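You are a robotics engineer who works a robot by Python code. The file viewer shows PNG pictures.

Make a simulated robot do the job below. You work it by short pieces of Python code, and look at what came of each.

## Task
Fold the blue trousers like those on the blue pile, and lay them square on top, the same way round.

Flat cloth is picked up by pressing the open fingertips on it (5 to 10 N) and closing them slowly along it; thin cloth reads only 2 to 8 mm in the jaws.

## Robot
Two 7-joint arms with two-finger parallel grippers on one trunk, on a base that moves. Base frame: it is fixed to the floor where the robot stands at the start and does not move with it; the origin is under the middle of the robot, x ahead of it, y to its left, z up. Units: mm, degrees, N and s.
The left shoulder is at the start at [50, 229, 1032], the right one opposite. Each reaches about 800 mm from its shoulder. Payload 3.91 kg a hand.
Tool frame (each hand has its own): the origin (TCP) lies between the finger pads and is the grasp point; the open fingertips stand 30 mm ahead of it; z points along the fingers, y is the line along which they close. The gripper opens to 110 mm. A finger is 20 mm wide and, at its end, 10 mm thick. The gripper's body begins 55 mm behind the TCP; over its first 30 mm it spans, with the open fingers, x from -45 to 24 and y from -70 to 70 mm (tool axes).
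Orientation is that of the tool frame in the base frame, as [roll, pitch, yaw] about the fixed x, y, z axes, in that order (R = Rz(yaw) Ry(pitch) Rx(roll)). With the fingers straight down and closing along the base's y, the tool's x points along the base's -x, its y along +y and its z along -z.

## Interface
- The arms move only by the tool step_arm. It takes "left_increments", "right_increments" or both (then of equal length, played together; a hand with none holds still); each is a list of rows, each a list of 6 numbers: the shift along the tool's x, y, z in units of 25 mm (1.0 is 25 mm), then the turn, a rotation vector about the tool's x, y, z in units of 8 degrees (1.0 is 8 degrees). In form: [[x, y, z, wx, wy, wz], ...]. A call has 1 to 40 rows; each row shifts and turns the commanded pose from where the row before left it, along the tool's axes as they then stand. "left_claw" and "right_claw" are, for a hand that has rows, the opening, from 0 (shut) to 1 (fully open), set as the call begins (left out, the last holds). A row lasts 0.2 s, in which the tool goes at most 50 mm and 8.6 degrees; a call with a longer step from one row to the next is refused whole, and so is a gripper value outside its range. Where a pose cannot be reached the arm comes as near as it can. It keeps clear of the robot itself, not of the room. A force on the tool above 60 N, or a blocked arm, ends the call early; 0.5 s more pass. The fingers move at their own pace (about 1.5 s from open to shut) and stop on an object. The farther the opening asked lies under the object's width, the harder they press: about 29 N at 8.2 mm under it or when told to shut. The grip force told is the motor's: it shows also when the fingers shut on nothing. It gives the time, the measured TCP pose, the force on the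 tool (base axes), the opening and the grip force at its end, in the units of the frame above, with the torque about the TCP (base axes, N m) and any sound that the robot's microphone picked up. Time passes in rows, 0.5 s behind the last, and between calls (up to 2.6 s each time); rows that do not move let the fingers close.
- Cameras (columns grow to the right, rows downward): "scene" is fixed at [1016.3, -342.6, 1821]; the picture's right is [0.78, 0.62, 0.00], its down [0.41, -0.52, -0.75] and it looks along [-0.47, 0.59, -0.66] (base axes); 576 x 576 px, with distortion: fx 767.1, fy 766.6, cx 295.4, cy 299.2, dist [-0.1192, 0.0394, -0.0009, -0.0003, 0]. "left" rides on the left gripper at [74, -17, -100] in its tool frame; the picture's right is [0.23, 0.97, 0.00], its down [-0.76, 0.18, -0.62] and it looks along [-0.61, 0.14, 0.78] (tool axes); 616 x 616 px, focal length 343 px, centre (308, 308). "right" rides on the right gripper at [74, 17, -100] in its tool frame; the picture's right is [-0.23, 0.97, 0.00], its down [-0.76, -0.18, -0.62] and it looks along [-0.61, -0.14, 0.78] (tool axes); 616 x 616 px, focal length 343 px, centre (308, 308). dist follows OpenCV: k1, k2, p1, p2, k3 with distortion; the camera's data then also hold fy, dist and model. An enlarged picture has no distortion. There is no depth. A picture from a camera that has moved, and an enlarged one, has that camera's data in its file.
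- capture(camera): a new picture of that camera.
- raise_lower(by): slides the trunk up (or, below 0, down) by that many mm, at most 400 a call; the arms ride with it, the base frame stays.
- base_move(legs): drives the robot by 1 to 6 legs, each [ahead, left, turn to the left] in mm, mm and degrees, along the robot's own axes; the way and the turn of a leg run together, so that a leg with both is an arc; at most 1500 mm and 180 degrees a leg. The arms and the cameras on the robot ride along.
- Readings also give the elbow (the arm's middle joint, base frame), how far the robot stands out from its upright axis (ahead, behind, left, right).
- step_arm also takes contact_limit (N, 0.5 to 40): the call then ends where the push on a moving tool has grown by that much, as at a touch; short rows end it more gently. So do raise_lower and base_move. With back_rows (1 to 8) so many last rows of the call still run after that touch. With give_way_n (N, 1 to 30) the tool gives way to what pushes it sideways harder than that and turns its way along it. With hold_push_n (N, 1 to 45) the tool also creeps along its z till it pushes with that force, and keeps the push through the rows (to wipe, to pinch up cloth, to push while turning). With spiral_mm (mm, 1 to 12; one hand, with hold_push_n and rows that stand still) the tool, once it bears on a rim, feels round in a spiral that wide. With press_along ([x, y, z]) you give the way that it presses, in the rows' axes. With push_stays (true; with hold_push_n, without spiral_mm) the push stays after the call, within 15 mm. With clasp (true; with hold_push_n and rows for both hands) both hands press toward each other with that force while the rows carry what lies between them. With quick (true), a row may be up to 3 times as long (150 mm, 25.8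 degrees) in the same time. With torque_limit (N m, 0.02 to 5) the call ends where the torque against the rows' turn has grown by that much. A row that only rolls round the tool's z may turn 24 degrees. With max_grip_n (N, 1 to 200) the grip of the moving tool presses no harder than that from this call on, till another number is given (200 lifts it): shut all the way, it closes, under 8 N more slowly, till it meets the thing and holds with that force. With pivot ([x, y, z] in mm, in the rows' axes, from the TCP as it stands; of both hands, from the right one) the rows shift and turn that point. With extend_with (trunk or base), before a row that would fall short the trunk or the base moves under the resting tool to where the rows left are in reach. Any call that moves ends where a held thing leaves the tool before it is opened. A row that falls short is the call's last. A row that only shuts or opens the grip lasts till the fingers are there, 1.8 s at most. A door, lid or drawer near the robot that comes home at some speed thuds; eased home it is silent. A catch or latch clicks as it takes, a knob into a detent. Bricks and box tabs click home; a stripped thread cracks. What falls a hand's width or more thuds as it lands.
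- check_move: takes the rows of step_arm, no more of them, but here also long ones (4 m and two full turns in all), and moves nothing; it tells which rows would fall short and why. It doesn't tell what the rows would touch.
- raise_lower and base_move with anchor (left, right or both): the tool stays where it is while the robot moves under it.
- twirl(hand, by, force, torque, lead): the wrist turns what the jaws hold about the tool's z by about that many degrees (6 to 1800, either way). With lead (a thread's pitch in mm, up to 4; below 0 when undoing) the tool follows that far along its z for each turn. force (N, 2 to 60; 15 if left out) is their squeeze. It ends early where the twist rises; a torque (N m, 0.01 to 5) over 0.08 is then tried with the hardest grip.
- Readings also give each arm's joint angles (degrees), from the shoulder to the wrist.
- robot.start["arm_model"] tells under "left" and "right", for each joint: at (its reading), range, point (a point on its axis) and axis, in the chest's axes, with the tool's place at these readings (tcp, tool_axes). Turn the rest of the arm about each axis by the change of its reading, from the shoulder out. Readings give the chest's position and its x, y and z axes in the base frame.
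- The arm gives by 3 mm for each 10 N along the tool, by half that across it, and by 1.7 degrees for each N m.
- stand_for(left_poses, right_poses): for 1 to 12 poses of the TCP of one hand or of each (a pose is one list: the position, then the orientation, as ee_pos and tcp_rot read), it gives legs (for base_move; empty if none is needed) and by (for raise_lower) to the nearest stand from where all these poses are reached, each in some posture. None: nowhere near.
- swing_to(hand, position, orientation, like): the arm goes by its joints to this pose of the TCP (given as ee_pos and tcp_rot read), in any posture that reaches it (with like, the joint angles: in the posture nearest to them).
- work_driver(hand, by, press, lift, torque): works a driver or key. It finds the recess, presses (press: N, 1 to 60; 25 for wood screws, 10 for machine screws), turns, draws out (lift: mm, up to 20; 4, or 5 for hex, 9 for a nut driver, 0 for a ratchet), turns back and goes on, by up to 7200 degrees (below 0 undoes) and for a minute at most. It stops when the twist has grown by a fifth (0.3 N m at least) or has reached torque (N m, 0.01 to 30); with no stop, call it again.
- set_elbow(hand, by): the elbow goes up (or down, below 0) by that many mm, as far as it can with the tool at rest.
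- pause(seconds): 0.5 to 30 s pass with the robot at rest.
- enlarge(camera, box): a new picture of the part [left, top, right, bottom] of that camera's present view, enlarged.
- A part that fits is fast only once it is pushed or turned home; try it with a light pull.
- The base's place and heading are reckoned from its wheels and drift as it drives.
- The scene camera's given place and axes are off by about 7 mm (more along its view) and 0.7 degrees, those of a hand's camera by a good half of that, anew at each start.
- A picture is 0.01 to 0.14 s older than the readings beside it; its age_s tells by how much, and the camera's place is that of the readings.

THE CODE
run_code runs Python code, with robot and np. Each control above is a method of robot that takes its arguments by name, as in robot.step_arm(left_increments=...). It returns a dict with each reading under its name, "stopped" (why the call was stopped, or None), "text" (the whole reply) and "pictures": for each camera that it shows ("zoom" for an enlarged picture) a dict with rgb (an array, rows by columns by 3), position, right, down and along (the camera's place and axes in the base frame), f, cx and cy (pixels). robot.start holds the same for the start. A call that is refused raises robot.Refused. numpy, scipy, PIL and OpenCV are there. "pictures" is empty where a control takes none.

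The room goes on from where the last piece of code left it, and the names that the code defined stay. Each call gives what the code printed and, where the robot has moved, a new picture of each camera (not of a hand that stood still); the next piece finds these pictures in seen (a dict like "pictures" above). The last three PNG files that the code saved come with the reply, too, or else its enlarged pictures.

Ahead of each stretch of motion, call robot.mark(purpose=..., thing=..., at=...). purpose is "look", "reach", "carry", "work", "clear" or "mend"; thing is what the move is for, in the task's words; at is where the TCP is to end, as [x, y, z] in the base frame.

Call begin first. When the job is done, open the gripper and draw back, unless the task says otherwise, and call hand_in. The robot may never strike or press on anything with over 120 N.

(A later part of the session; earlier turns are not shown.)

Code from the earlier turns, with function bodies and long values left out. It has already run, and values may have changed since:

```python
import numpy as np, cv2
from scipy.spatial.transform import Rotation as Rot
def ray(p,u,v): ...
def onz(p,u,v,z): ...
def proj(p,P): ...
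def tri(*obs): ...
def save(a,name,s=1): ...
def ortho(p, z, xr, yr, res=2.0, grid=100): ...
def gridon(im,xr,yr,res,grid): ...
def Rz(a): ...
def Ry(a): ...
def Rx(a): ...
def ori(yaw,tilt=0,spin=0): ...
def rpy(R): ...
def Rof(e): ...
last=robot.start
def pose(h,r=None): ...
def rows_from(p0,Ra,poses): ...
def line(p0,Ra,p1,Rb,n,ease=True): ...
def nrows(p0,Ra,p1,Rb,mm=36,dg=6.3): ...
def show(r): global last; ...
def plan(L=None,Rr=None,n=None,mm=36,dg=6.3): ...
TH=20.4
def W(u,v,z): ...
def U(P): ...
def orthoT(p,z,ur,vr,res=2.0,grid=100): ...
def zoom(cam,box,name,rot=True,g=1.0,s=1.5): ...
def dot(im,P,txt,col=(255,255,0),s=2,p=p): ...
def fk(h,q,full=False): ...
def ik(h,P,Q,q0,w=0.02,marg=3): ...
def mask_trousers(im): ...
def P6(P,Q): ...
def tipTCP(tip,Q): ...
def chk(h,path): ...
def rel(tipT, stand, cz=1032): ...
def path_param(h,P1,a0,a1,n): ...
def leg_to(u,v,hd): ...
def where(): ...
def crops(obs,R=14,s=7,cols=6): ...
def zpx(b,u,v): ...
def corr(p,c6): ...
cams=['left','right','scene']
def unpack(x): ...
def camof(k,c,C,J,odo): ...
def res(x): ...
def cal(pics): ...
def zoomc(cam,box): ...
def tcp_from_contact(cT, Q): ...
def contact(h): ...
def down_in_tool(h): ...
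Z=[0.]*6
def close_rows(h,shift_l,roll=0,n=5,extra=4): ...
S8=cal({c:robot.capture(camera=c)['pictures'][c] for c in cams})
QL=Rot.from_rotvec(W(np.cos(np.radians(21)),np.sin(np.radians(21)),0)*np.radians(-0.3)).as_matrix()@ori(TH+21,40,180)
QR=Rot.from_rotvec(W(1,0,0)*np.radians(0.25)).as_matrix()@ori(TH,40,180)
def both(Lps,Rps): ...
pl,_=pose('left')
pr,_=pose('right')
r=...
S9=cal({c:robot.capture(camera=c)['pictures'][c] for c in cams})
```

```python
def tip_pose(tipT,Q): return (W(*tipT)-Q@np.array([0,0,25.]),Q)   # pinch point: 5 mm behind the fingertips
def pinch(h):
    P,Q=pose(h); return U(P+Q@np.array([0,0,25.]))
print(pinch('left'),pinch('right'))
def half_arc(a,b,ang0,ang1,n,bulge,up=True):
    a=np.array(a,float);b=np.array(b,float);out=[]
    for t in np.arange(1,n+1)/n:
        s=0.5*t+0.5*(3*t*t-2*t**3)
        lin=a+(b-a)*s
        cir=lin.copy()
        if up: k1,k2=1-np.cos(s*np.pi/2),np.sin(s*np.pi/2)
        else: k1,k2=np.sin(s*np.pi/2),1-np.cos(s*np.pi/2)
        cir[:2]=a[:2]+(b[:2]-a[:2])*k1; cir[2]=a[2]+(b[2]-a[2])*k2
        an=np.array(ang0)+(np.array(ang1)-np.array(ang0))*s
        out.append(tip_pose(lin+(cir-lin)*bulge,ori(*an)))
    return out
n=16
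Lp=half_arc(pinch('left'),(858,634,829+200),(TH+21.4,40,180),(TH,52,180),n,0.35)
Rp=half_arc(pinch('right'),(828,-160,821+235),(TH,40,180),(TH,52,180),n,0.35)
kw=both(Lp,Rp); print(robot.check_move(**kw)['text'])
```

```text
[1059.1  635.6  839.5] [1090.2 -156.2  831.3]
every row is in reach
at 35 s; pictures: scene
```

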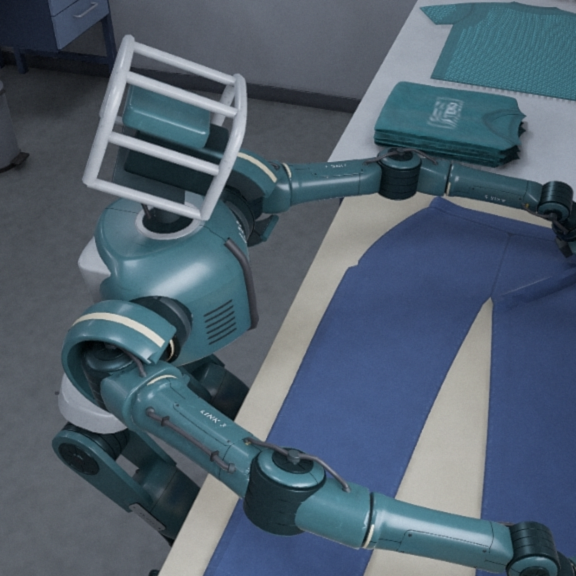

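```python
robot.mark(purpose='work',thing='fold the far leg of the blue trousers over the near one',at=[float(x) for x in W(560,-160,870)])
r=robot.step_arm(**kw); show(r); print(pinch('left'),pinch('right'))
```

```text
stopped: None t 38.3
left [566.5, 886.3, 1039.3] [-179.6, -51.4, 19.8] F [1.8, -2.5, -1.0] gap 2.9 gf 29.2 
    q [99.1, 85.2, -76.4, 101.5, -99.7, 62.7, 17.8] el [151.1, 800.1, 1044.0]
right [815.0, 132.8, 1066.6] [-179.8, -51.5, 20.5] F [-1.2, 2.8, -1.0] gap 4.3 gf 28.6 
    q [143.5, 73.2, -118.6, 120.9, -103.8, 66.8, 50.3] el [545.0, -181.2, 1112.1]
base [249.7, 263.6, 20.5] chest [250.1, 265.2, 1032.2] out [540.0, 300.0, 590.0, 590.0]
  * left joints allow a turn about the tool's z of [190.0, -150.0]
  * right joints allow a turn about the tool's z of [120.0, -220.0]
[ 859.4  633.2 1023.7] [ 829.7 -159.5 1051. ]
at 38 s; pictures: scene, right, left
```

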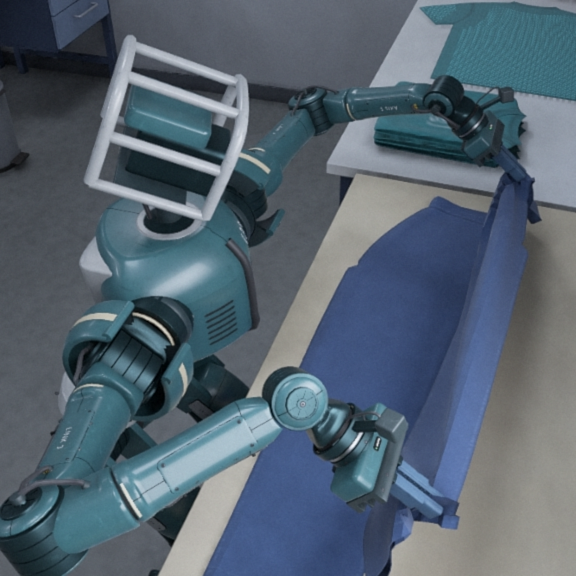

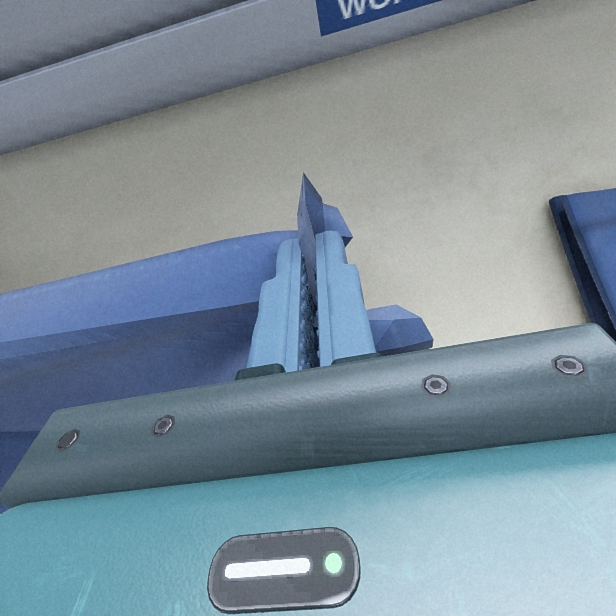

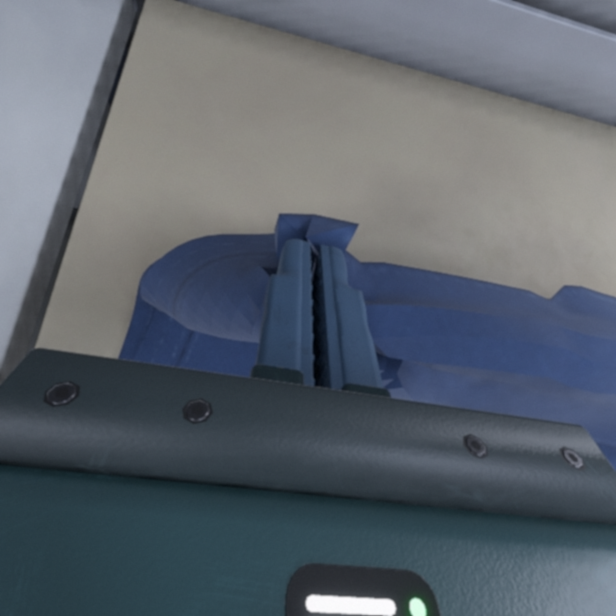

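```python
S10=cal(seen)
z=zoomc('scene',[400,140,576,316]); save(255*(z['rgb']/255)**0.7,'a.png',1.5)
z=zoomc('scene',[300,340,536,576]); save(255*(z['rgb']/255)**0.7,'b.png',1.5)
z=zoomc('right',[496,170,616,330]); save(255*(z['rgb']/255)**0.55,'c.png',1.3)
```

```text
at 40 s; pictures: a.png, b.png, c.png
```

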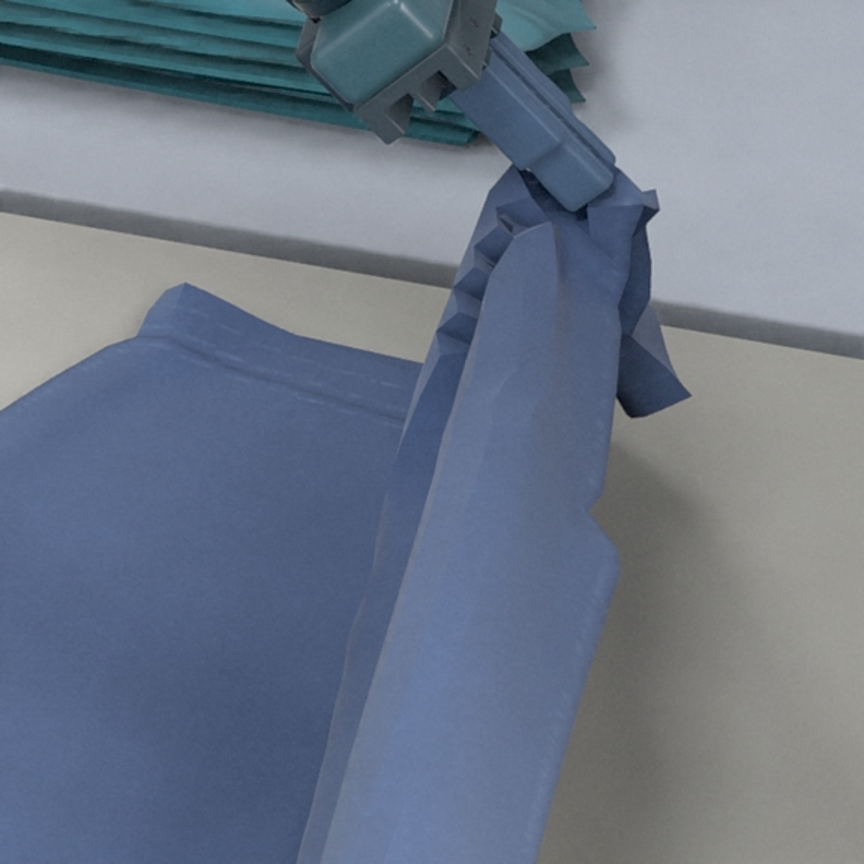

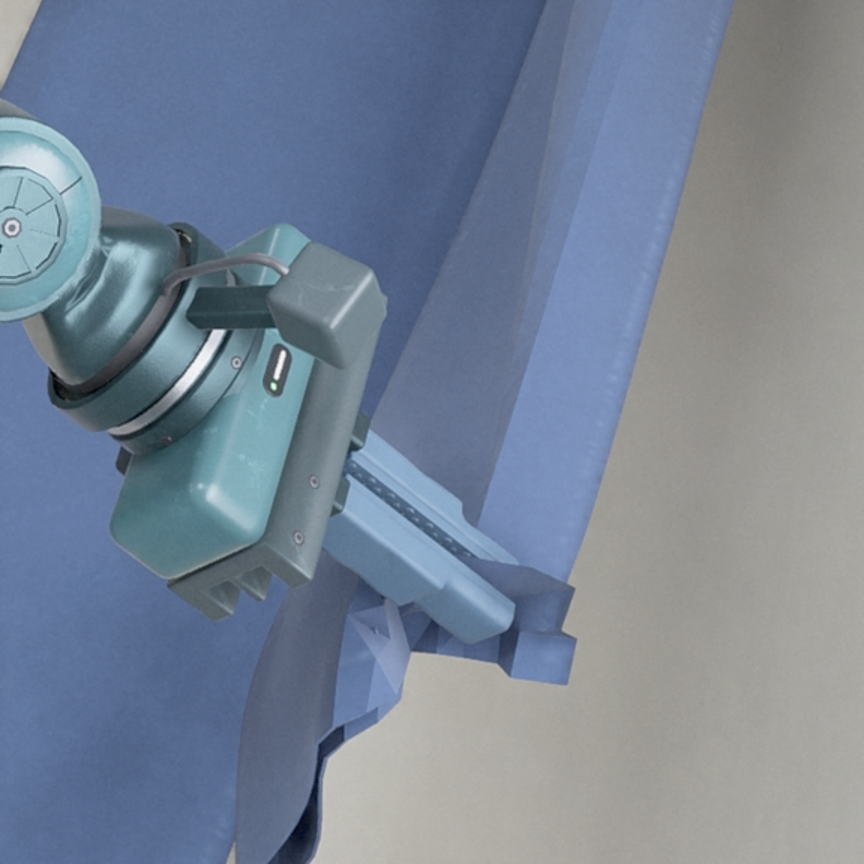

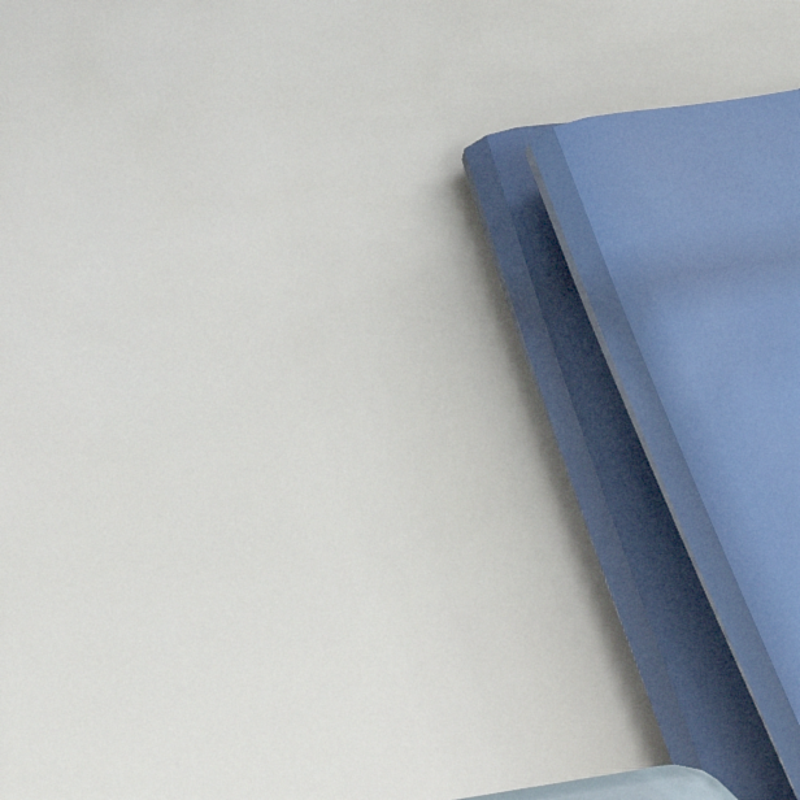

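```python
def arc_path(c,R0_,R1_,al0,al1,v0,v1,z0,ang0,ang1,n):
    out=[]
    for t in np.arange(1,n+1)/n:
        s=0.5*t+0.5*(3*t*t-2*t**3); al=np.radians(al0+(al1-al0)*s); R=R0_+(R1_-R0_)*s
        an=np.array(ang0)+(np.array(ang1)-np.array(ang0))*s
        out.append(tip_pose((c-R*np.cos(al),v0+(v1-v0)*s,z0+R*np.sin(al)),ori(*an)))
    return out
Lp=arc_path(860,197,205,90,39,634,632,829,(TH,52,180),(TH+5,108,180),14)
Rp=arc_path(828,232,262,90,28,-160,-160,821,(TH,52,180),(TH,108,180),14)
def simulate(h,path,stand,hd=TH,cz=1032,q=None,every=3):
    q=q if q is not None else last[h+'_joint angles']; c=W(stand[0],stand[1],cz); Rb=Rz(hd)
    for i,(P,Q) in enumerate(path):
        q,e1,e2=ik(h,Rb.T@(P-c),Rb.T@Q,q)
        if i%every==0 or i==len(path)-1:
            pts=fk(h,q,True)[2]; print(h,i,q,round(e1,1),round(e2,1),'el',U(Rb@pts[3]+c),'wr',U(Rb@pts[5]+c))
    return q
for h,pp in(('left',Lp),('right',Rp)): simulate(h,[pose(h)]+pp,(135,160))
```

```text
left 0 [ 98.4  47.6 -76.9  46.5 -97.6  56.5  -2.5] 0.0 0.0 el [ 405.5  604.6 1069. ] wr [ 691.3  633.5 1157.8]
left 3 [  93.8   60.7  -77.    68.7 -104.8   45.3   11.5] 0.0 0.0 el [ 353.1  649.7 1047.8] wr [ 642.2  631.  1128.3]
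left 6 [  84.3   74.   -75.7   89.1 -126.8   29.    36. ] 0.0 0.0 el [ 288.8  681.7 1026.6] wr [ 580.8  625.8 1071.6]
left 9 [  19.9   68.6  -10.2  101.4 -161.    23.    50.7] 0.0 0.0 el [243.3 676.3 929.2] wr [530.9 620.  996.5]
left 12 [   5.1   44.2   12.5  104.4 -161.    12.8   25.3] 0.0 0.0 el [223.8 608.4 815.6] wr [503.9 615.8 924.6]
left 14 [   2.4   38.2   15.   103.4 -161.     4.4   19.7] 0.0 0.0 el [214.5 584.9 792.7] wr [497.  614.2 891.5]
right 0 [ 122.2   45.  -114.1   74.9  -95.    50.1   34.6] 0.0 0.0 el [ 385.9 -275.3 1148.6] wr [ 661.4 -160.5 1184.8]
right 3 [ 125.6   56.4 -115.4   95.4 -115.    46.5   52.5] 0.0 0.0 el [ 341.8 -317.2 1133.6] wr [ 597.  -160.  1157.3]
right 6 [ 121.8   71.4 -113.7  118.  -146.4   47.1   73.7] 0.0 0.0 el [ 288.2 -356.9 1086.4] wr [ 515.1 -160.  1097. ]
right 9 [  14.    26.5   10.1  133.9 -161.    58.5   13.3] 0.0 0.0 el [ 271.1 -210.4  769.1] wr [ 444.5 -160.1 1009.4]
right 12 [  -7.4   16.4   15.5  136.8 -160.8   28.9    3.6] 0.0 0.0 el [ 166.  -161.4  736. ] wr [ 403.7 -159.9  920. ]
right 14 [ -15.3   15.1   14.7  134.3 -160.7   12.9    1.7] 0.0 0.0 el [ 125.2 -154.9  739.5] wr [ 392.2 -159.9  877.5]
at 40 s; pictures: none, as the robot has not moved
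```

```python
def virt(Lp,Rp,du,dz=0,dv=0):
    sh=W(du,dv,-dz)
    kw={}
    for h,pp in(('left',Lp),('right',Rp)):
        if pp is None: continue
        P,Q=pose(h); kw[h+'_increments']=rows_from(P,Q,[(P+sh,Q)]+[(p+sh,q) for p,q in pp])
    return robot.check_move(**kw)['text']
for du,dz,tilt,yl,yr in ((190,0,108,5,0),(190,0,108,-15,15),(190,0,90,0,0),(190,150,108,0,0),(150,-100,108,0,0)):
    Lp=arc_path(860,197,205,90,39,634,632,829,(TH,52,180),(TH+yl,tilt,180),14)
    Rp=arc_path(828,232,262,90,28,-160,-160,821,(TH,52,180),(TH+yr,tilt,180),14)
    print(du,dz,tilt,yl,yr,virt(Lp,Rp,du,dz),'\n')
```

```text
190 0 108 5 0 every row is in reach 

190 0 108 -15 15 every row is in reach 

190 0 90 0 0 every row is in reach 

190 150 108 0 0 every row is in reach 

150 -100 108 0 0 right hand would fall short: row 11, 12, 13, 14, 15 (row 11: joint 4, 5 at its end (1 is at the shoulder); short by 6.0 mm and 1.0 degrees; the last pose is in reach with the trunk moved by 100.0 mm; with extend_with the robot looks for a place from which the rows are in reach)
at 40 s; pictures: scene
```

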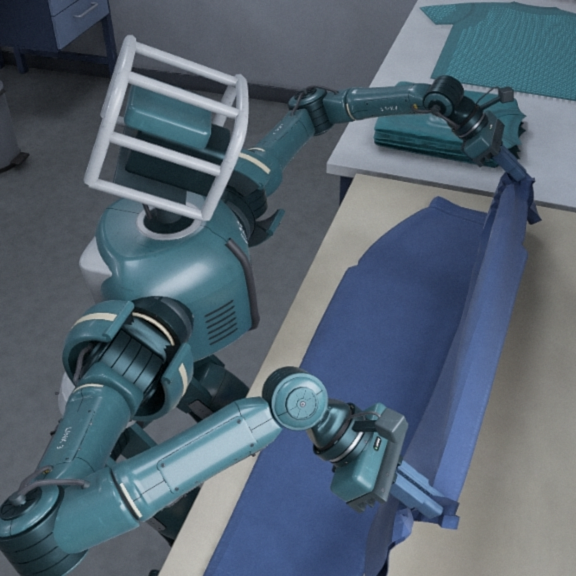

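```python
r=robot.base_move(legs=[[-190,0,0]],anchor='both'); show(r); print(pinch('left'),pinch('right')); where()
```

```text
stopped: None t 44.8
left [569.4, 886.1, 1040.1] [-180.0, -51.4, 20.1] F [1.8, -2.6, -1.0] gap 2.9 gf 29.2 
    q [98.5, 47.8, -77.2, 47.2, -97.6, 56.5, -1.7] el [171.1, 710.9, 1070.1]
right [814.2, 131.8, 1067.2] [-179.4, -51.5, 20.1] F [-1.2, 2.7, -1.1] gap 4.3 gf 29.1 
    q [124.6, 44.8, -117.9, 75.6, -92.9, 48.4, 35.0] el [454.1, -123.2, 1156.9]
base [76.2, 202.1, 20.3] chest [72.2, 199.9, 1032.3] out [730.0, 300.0, 530.0, 510.0]
[ 862.1  631.9 1024.5] [ 828.6 -160.1 1051.6]
base T [141.9 162.9] -0.1
left tcp T [ 842.6  632.  1040.1] tip T [ 866.   631.9 1021.4]
right tcp T [ 809.1 -160.3 1067.2] tip T [ 832.6 -160.1 1048.5]
at 45 s; pictures: scene
```

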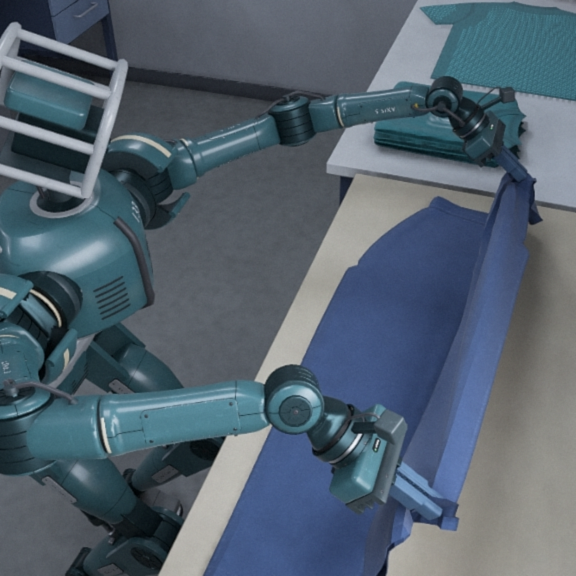

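```python
n=12
Lp=half_arc(pinch('left'),(745,632,829+120),(TH,52,180),(TH,100,180),n,0.3,up=False)
Rp=half_arc(pinch('right'),(672,-160,821+122),(TH,52,180),(TH+5,100,180),n,0.3,up=False)
kw=both(Lp,Rp); t=robot.check_move(**kw)['text']; print(t)
if 'every row' in t:
    r=robot.step_arm(**kw); show(r); print(pinch('left'),pinch('right'))
    z=zoomc('scene',[330,140,576,386]); save(255*(z['rgb']/255)**0.7,'a.png',1.5)
    z=zoomc('scene',[200,300,476,576]); save(255*(z['rgb']/255)**0.7,'b.png',1.5)
```

```text
every row is in reach
stopped: None t 52.1
left [454.7, 842.8, 944.8] [-0.7, -80.1, -158.8] F [1.4, -1.0, -0.1] gap 2.8 gf 28.9 
    q [9.5, 51.5, 2.3, 96.2, -163.4, 6.3, 34.8] el [3.0, 678.0, 846.0]
right [663.2, 74.4, 938.5] [-0.2, -79.7, -154.5] F [-1.1, 1.6, -0.7] gap 4.2 gf 28.9 
    q [-0.1, 22.5, 10.9, 123.9, -152.0, 24.7, -0.6] el [258.1, -106.1, 747.0]
base [76.1, 202.1, 20.3] chest [72.0, 199.7, 1032.4] out [610.0, 300.0, 540.0, 410.0]
  * left joints allow a turn about the tool's z of [200.0, -280.0]
  * right joints allow a turn about the tool's z of [80.0, -190.0]
[744.6 631.5 949.1] [ 672.  -159.3  943. ]
at 53 s; pictures: scene, right, left, a.png, b.png
```

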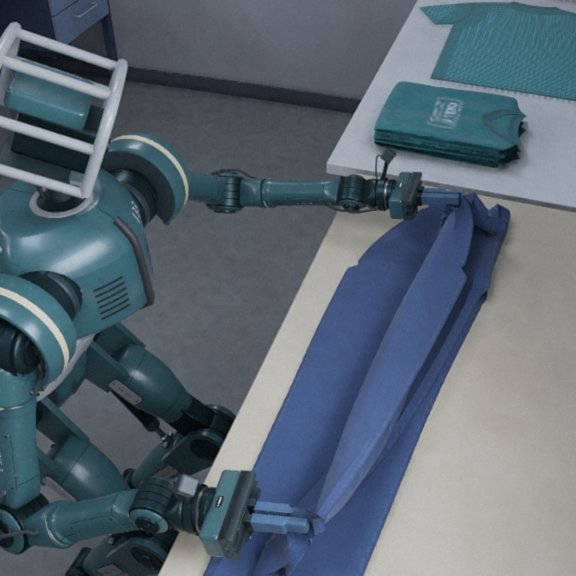

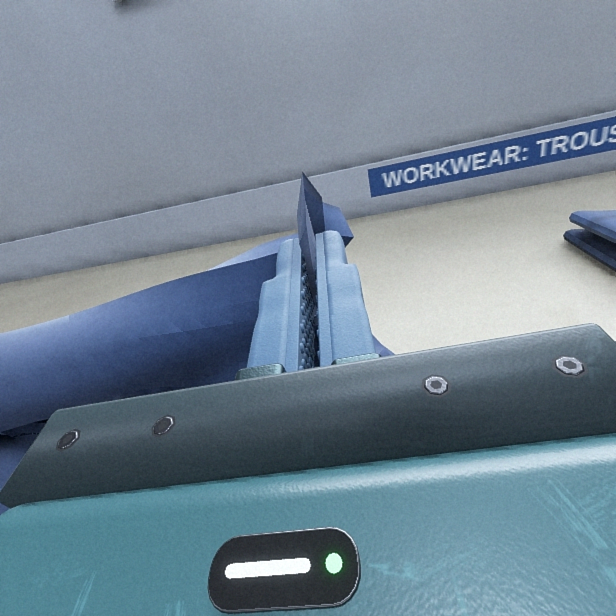

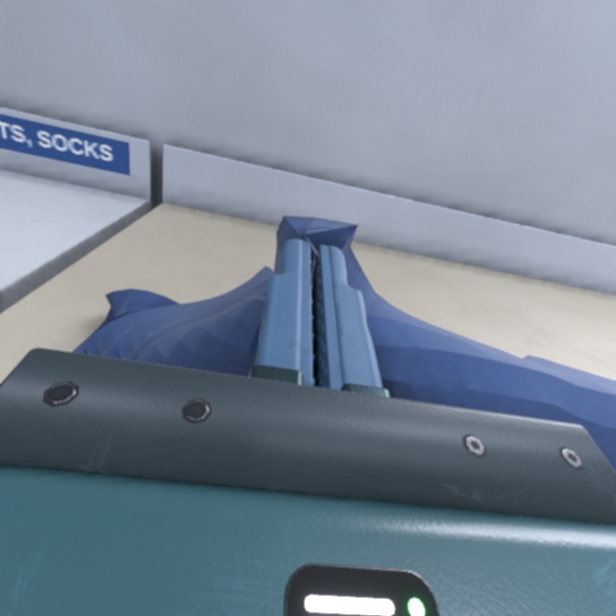

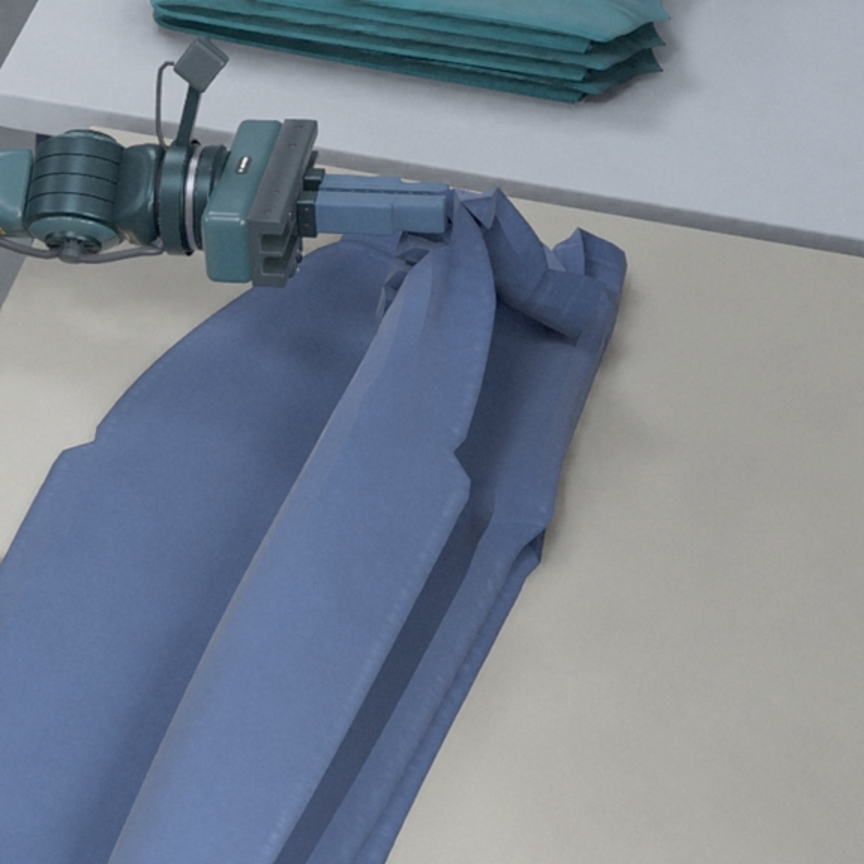

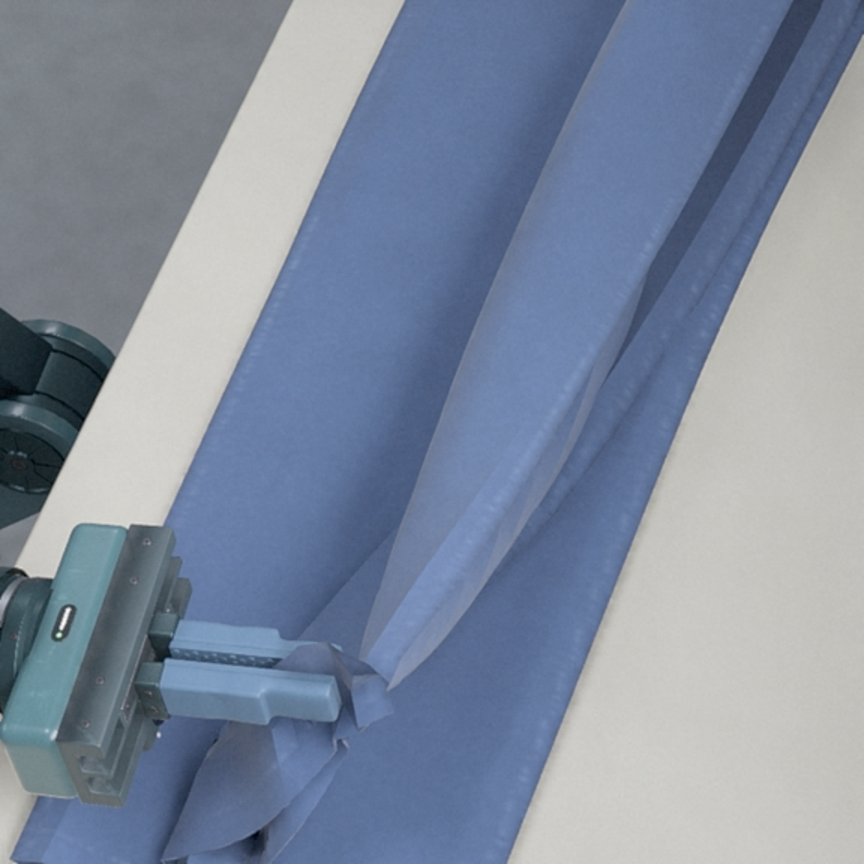

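```python
S11=cal(seen)
z=zoomc('scene',[200,200,576,576])
a=orthoT(z,838,(450,1000),(-300,900),1.0,50)
save(255*(a/255)**0.75,'o1.png')
z=zoomc('scene',[230,456,350,576]); save(255*(z['rgb']/255)**0.7,'b.png',1.5)
z=zoomc('right',[540,190,616,290]); save(255*(z['rgb']/255)**0.55,'c.png',1.3)
```

```text
at 53 s; pictures: o1.png, b.png, c.png
```

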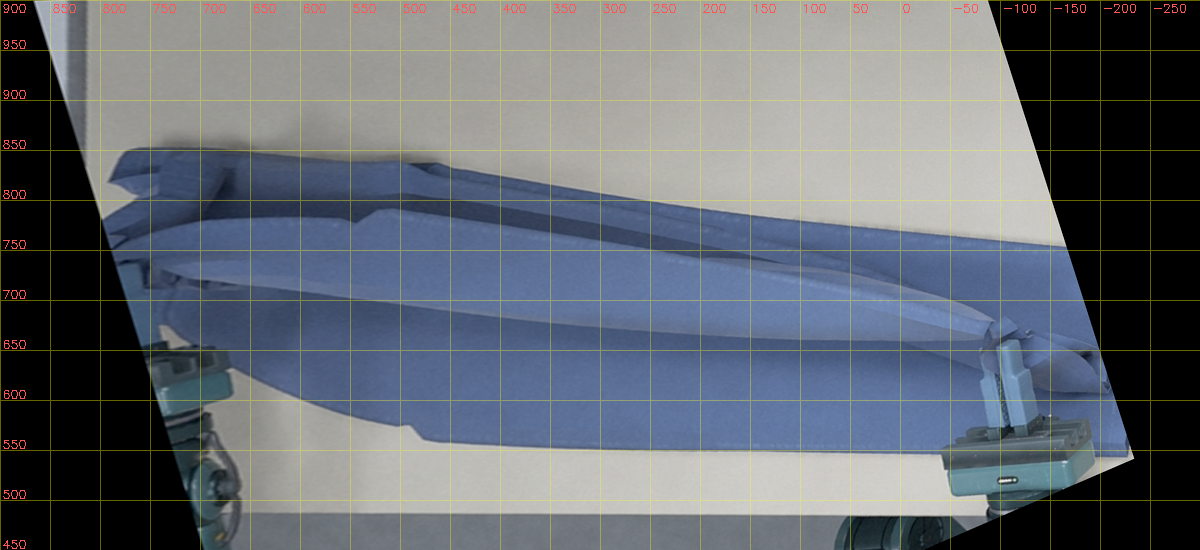

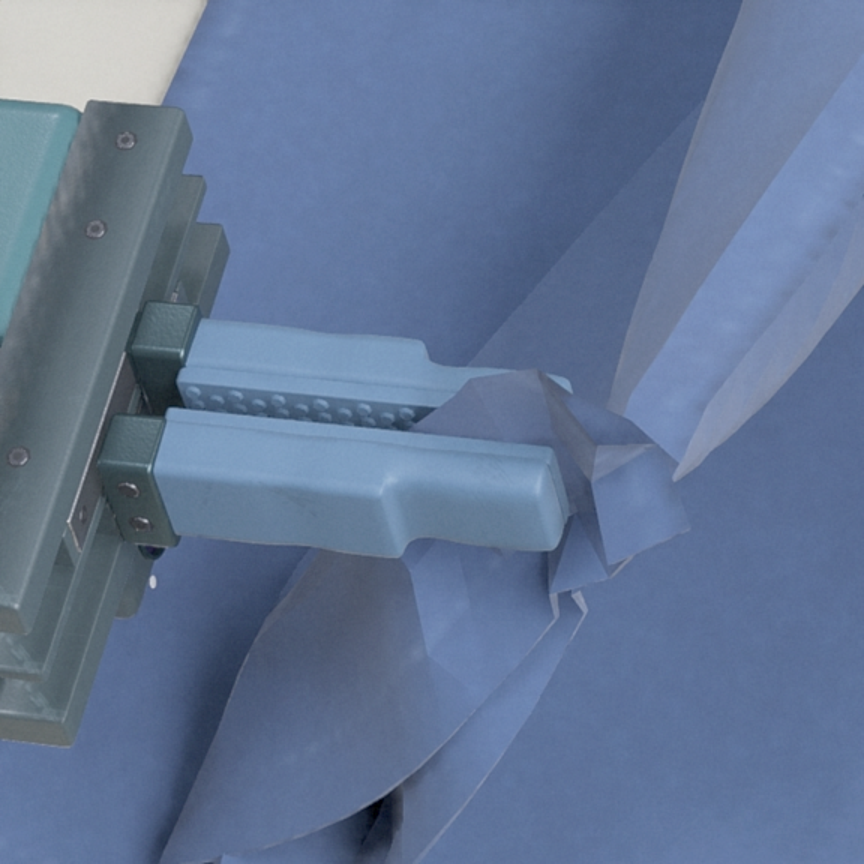

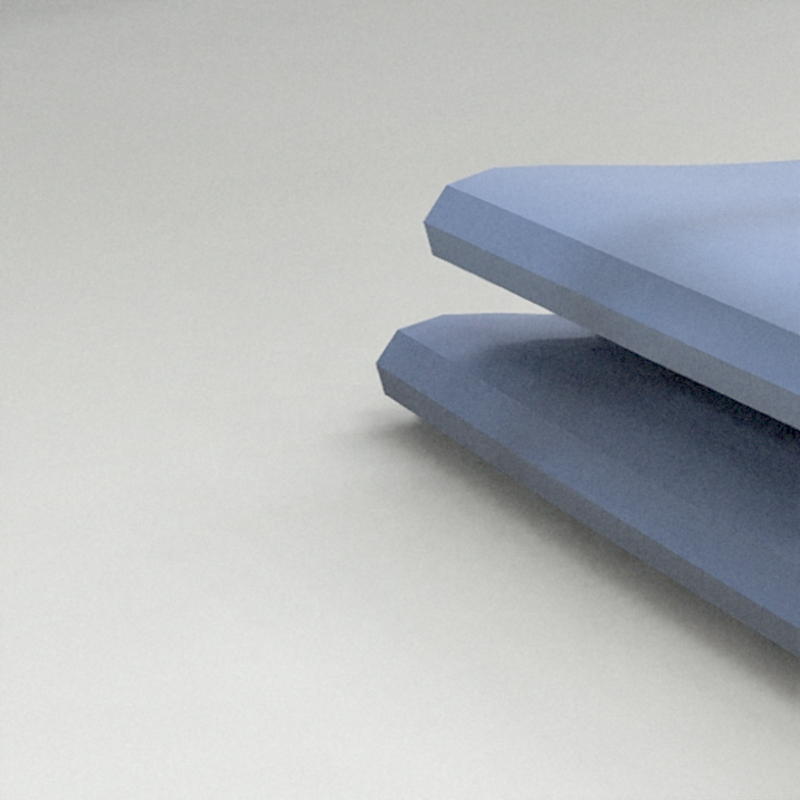

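```python
def overlay(z,pts,col=(255,255,0)):
    im=(255*(z['rgb']/255)**0.7).astype(np.uint8).copy()
    for P in pts:
        u,v=proj(z,P)[0]; cv2.circle(im,(int(round(u)),int(round(v))),2,col,-1)
    return im
def tipcorners(h):
    P,Q=pose(h); g=last[h+'_finger_gap']/2
    return [P+Q@np.array([x,s*(g+10),30]) for x in(-10,10) for s in(-1,1)]
za=zoomc('scene',[400,150,500,250]); zb=zoomc('scene',[240,470,340,570])
save(np.hstack([overlay(za,tipcorners('left')),overlay(zb,tipcorners('right'))]),'a.png')
for h,z in(('left',za),('right',zb)):
    P=W(*pinch(h)); print(h,proj(z,P),proj(z,P+W(10,0,0))-proj(z,P),proj(z,P+W(0,10,0))-proj(z,P),proj(z,P+W(0,0,10))-proj(z,P))
```

```text
left [[335.8 262.9]] [[28.4  4.8]] [[  4.4 -15.3]] [[  3.8 -23.7]]
right [[378.9 282.6]] [[41.3 11.6]] [[ 12.8 -36.2]] [[  0.  -23.8]]
at 53 s; pictures: a.png
```

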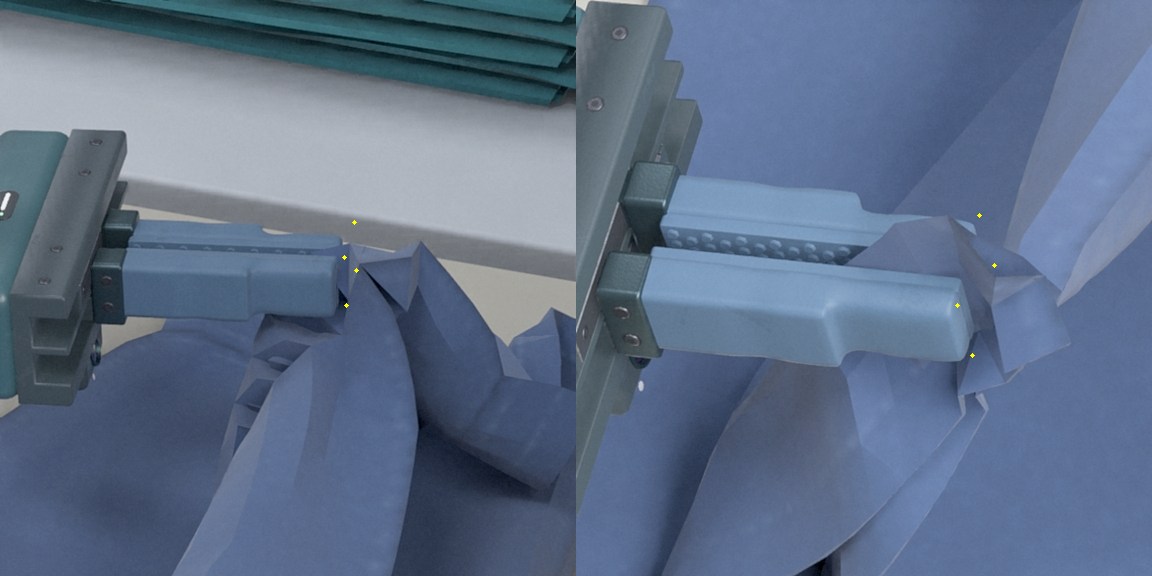

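```python
def spline_path(pts,n,ease=0.4):
    # pts: list of (u,v,z,yaw,tilt,spin); smooth curve through them, pinch point in table coords
    from scipy.interpolate import PchipInterpolator
    A=np.array(pts,float); d=np.r_[0,np.cumsum(np.maximum(np.linalg.norm(np.diff(A[:,:3],axis=0),axis=1),3*np.abs(np.diff(A[:,3:],axis=0)).max(1))+1e-6)]
    f=PchipInterpolator(d/d[-1],A); out=[]
    for t in np.arange(1,n+1)/n:
        s=(1-ease)*t+ease*(3*t*t-2*t**3); a=f(s); out.append(tip_pose(a[:3],ori(TH+a[3],a[4],a[5])))
    return out
pl=pinch('left'); pr=pinch('right')
Lp=spline_path([(*pl,0,100,180),(765,634,972,0,95,180)],8)+spline_path([(765,634,972,0,95,180),(752,634,950,0,95,180)],5)
Rp=spline_path([(*pr,5,100,180),(715,-161,1005,3,98,180),(800,-163,1018,0,95,180)],8)+spline_path([(800,-163,1018,0,95,180),(790,-163,985,0,95,180),(758,-163,945,0,95,180)],5)
kw=both(Lp,Rp); t=robot.check_move(**kw)['text']; print(t)
def look_scene(zz=838,ur=(450,950),vr=(-300,850),res=1.0,name='o1.png',box=(200,180,576,576)):
    z=zoomc('scene',list(box)); save(255*(orthoT(z,zz,ur,vr,res,50)/255)**0.75,name); return z
if 'every row' in t:
    robot.mark(purpose='mend',thing='hem of the top leg (set down too near)',at=[float(x) for x in Rp[-1][0]])
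    r=robot.step_arm(**kw); show(r); print(pinch('left'),pinch('right'))
    look_scene()
    z=zoomc('scene',[240,400,416,576]); save(255*(z['rgb']/255)**0.7,'b.png',1.5)
```

```text
every row is in reach
stopped: None t 56.1
left [460.9, 848.1, 947.6] [1.9, -84.7, -161.7] F [1.6, -1.6, -0.1] gap 2.8 gf 29.0 
    q [12.3, 52.5, 1.8, 95.6, -143.0, 12.4, 15.9] el [9.8, 682.9, 853.0]
right [743.9, 102.5, 942.7] [-1.9, -85.0, -157.6] F [-1.3, 1.6, -0.4] gap 4.2 gf 28.8 
    q [18.3, 12.8, 8.6, 109.4, -159.3, 34.4, -6.6] el [329.0, -26.0, 752.1]
base [76.1, 202.1, 20.3] chest [72.0, 199.7, 1032.8] out [630.0, 300.0, 540.0, 380.0]
  * left joints allow a turn about the tool's z of [210.0, -270.0]
  * right joints allow a turn about the tool's z of [100.0, -170.0]
[752.5 634.2 949.9] [ 757.9 -163.2  944.9]
at 56 s; pictures: scene, right, left, o1.png, b.png
```

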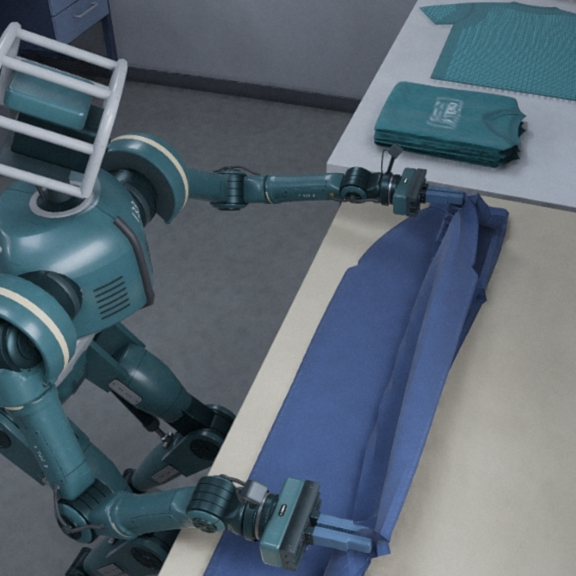

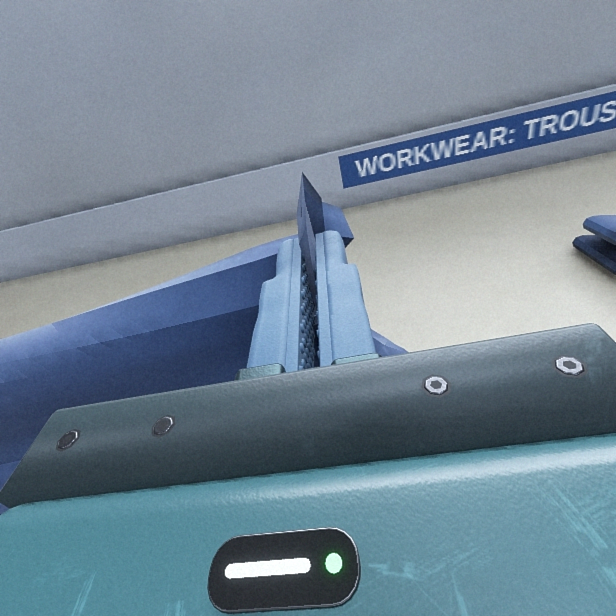

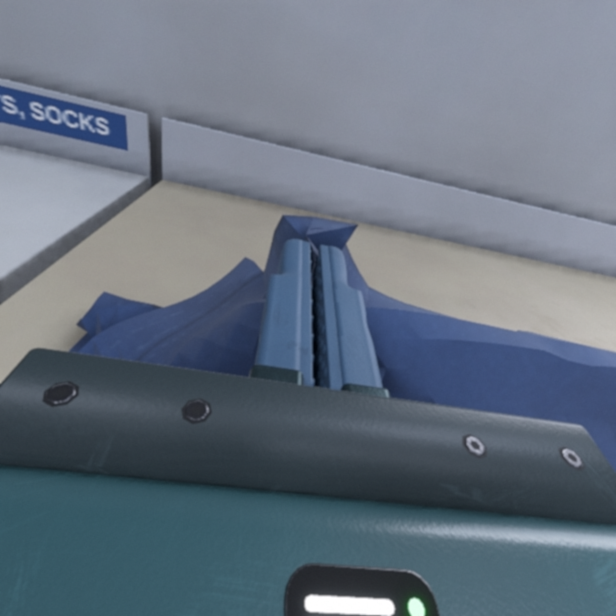

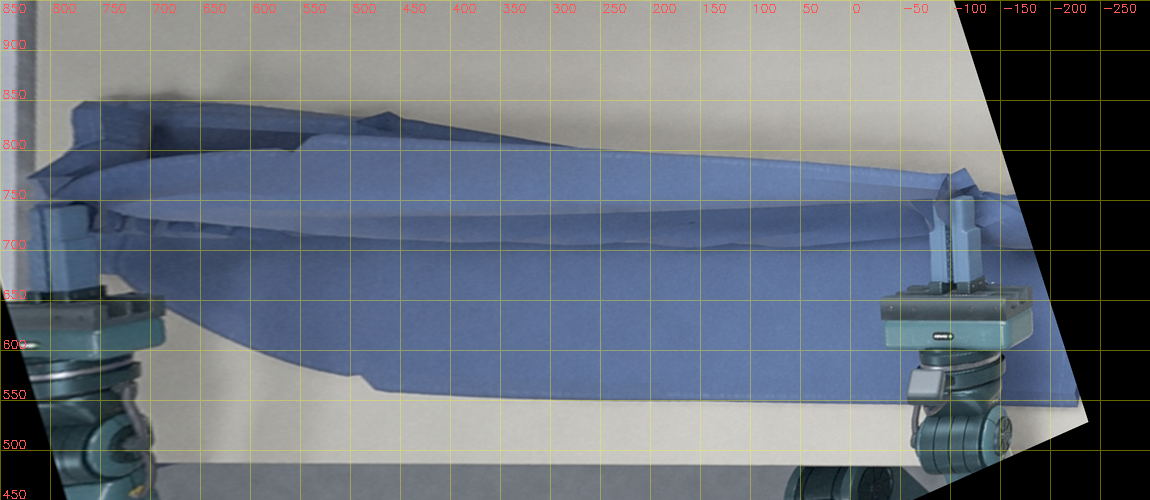

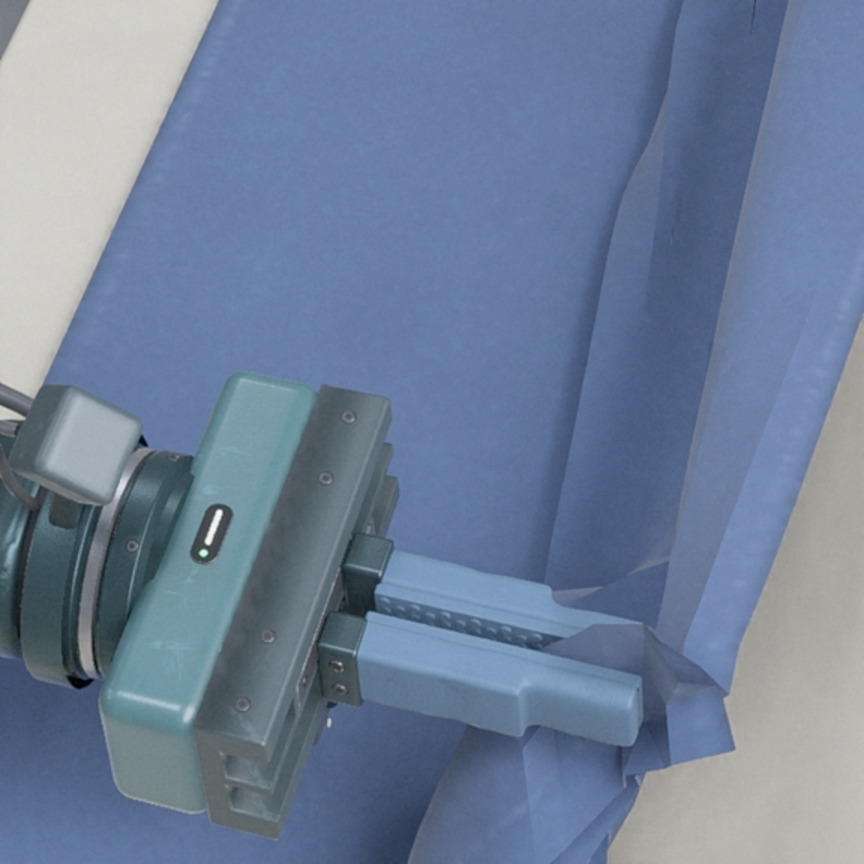

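```python
pl=pinch('left'); pr=pinch('right'); n=9
Lp=spline_path([(*pl,0,95,180),(728,635,905,0,85,180),(698,636,864,0,70,180)],n)
Rp=spline_path([(*pr,0,95,180),(705,-164,905,0,85,180),(640,-164,862,0,70,180)],n)
kw=both(Lp,Rp); t=robot.check_move(**kw)['text']; print(t)
if 'every row' in t:
    robot.mark(purpose='work',thing='fold the far leg of the blue trousers over the near one',at=[float(x) for x in Rp[-1][0]])
    r=robot.step_arm(**kw); show(r); print(pinch('left'),pinch('right'))
    look_scene()
    z=zoomc('scene',[330,150,576,396]); save(255*(z['rgb']/255)**0.7,'a.png',1.5)
    z=zoomc('scene',[200,340,436,576]); save(255*(z['rgb']/255)**0.7,'b.png',1.5)
```

```text
every row is in reach
stopped: None t 58.7
left [410.2, 830.1, 872.6] [179.6, -69.7, 20.8] F [1.8, -1.7, 0.4] gap 2.9 gf 29.4 
    q [-3.6, 64.5, 7.0, 104.7, -133.5, 30.9, 20.6] el [-46.9, 699.0, 900.0]
right [634.1, 60.8, 870.5] [-179.8, -69.9, 20.1] F [-0.9, 2.2, 0.2] gap 4.3 gf 28.9 
    q [1.6, 15.1, 14.9, 131.9, -158.6, 65.7, -0.7] el [254.0, -68.0, 734.9]
base [76.1, 202.1, 20.3] chest [71.9, 199.6, 1032.0] out [560.0, 300.0, 580.0, 380.0]
  * left joints allow a turn about the tool's z of [240.0, -230.0]
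  * right joints allow a turn about the tool's z of [40.0, -210.0]
[697.3 635.  863.9] [ 639.  -164.1  861.9]
at 59 s; pictures: scene, right, left, o1.png, a.png, b.png
```

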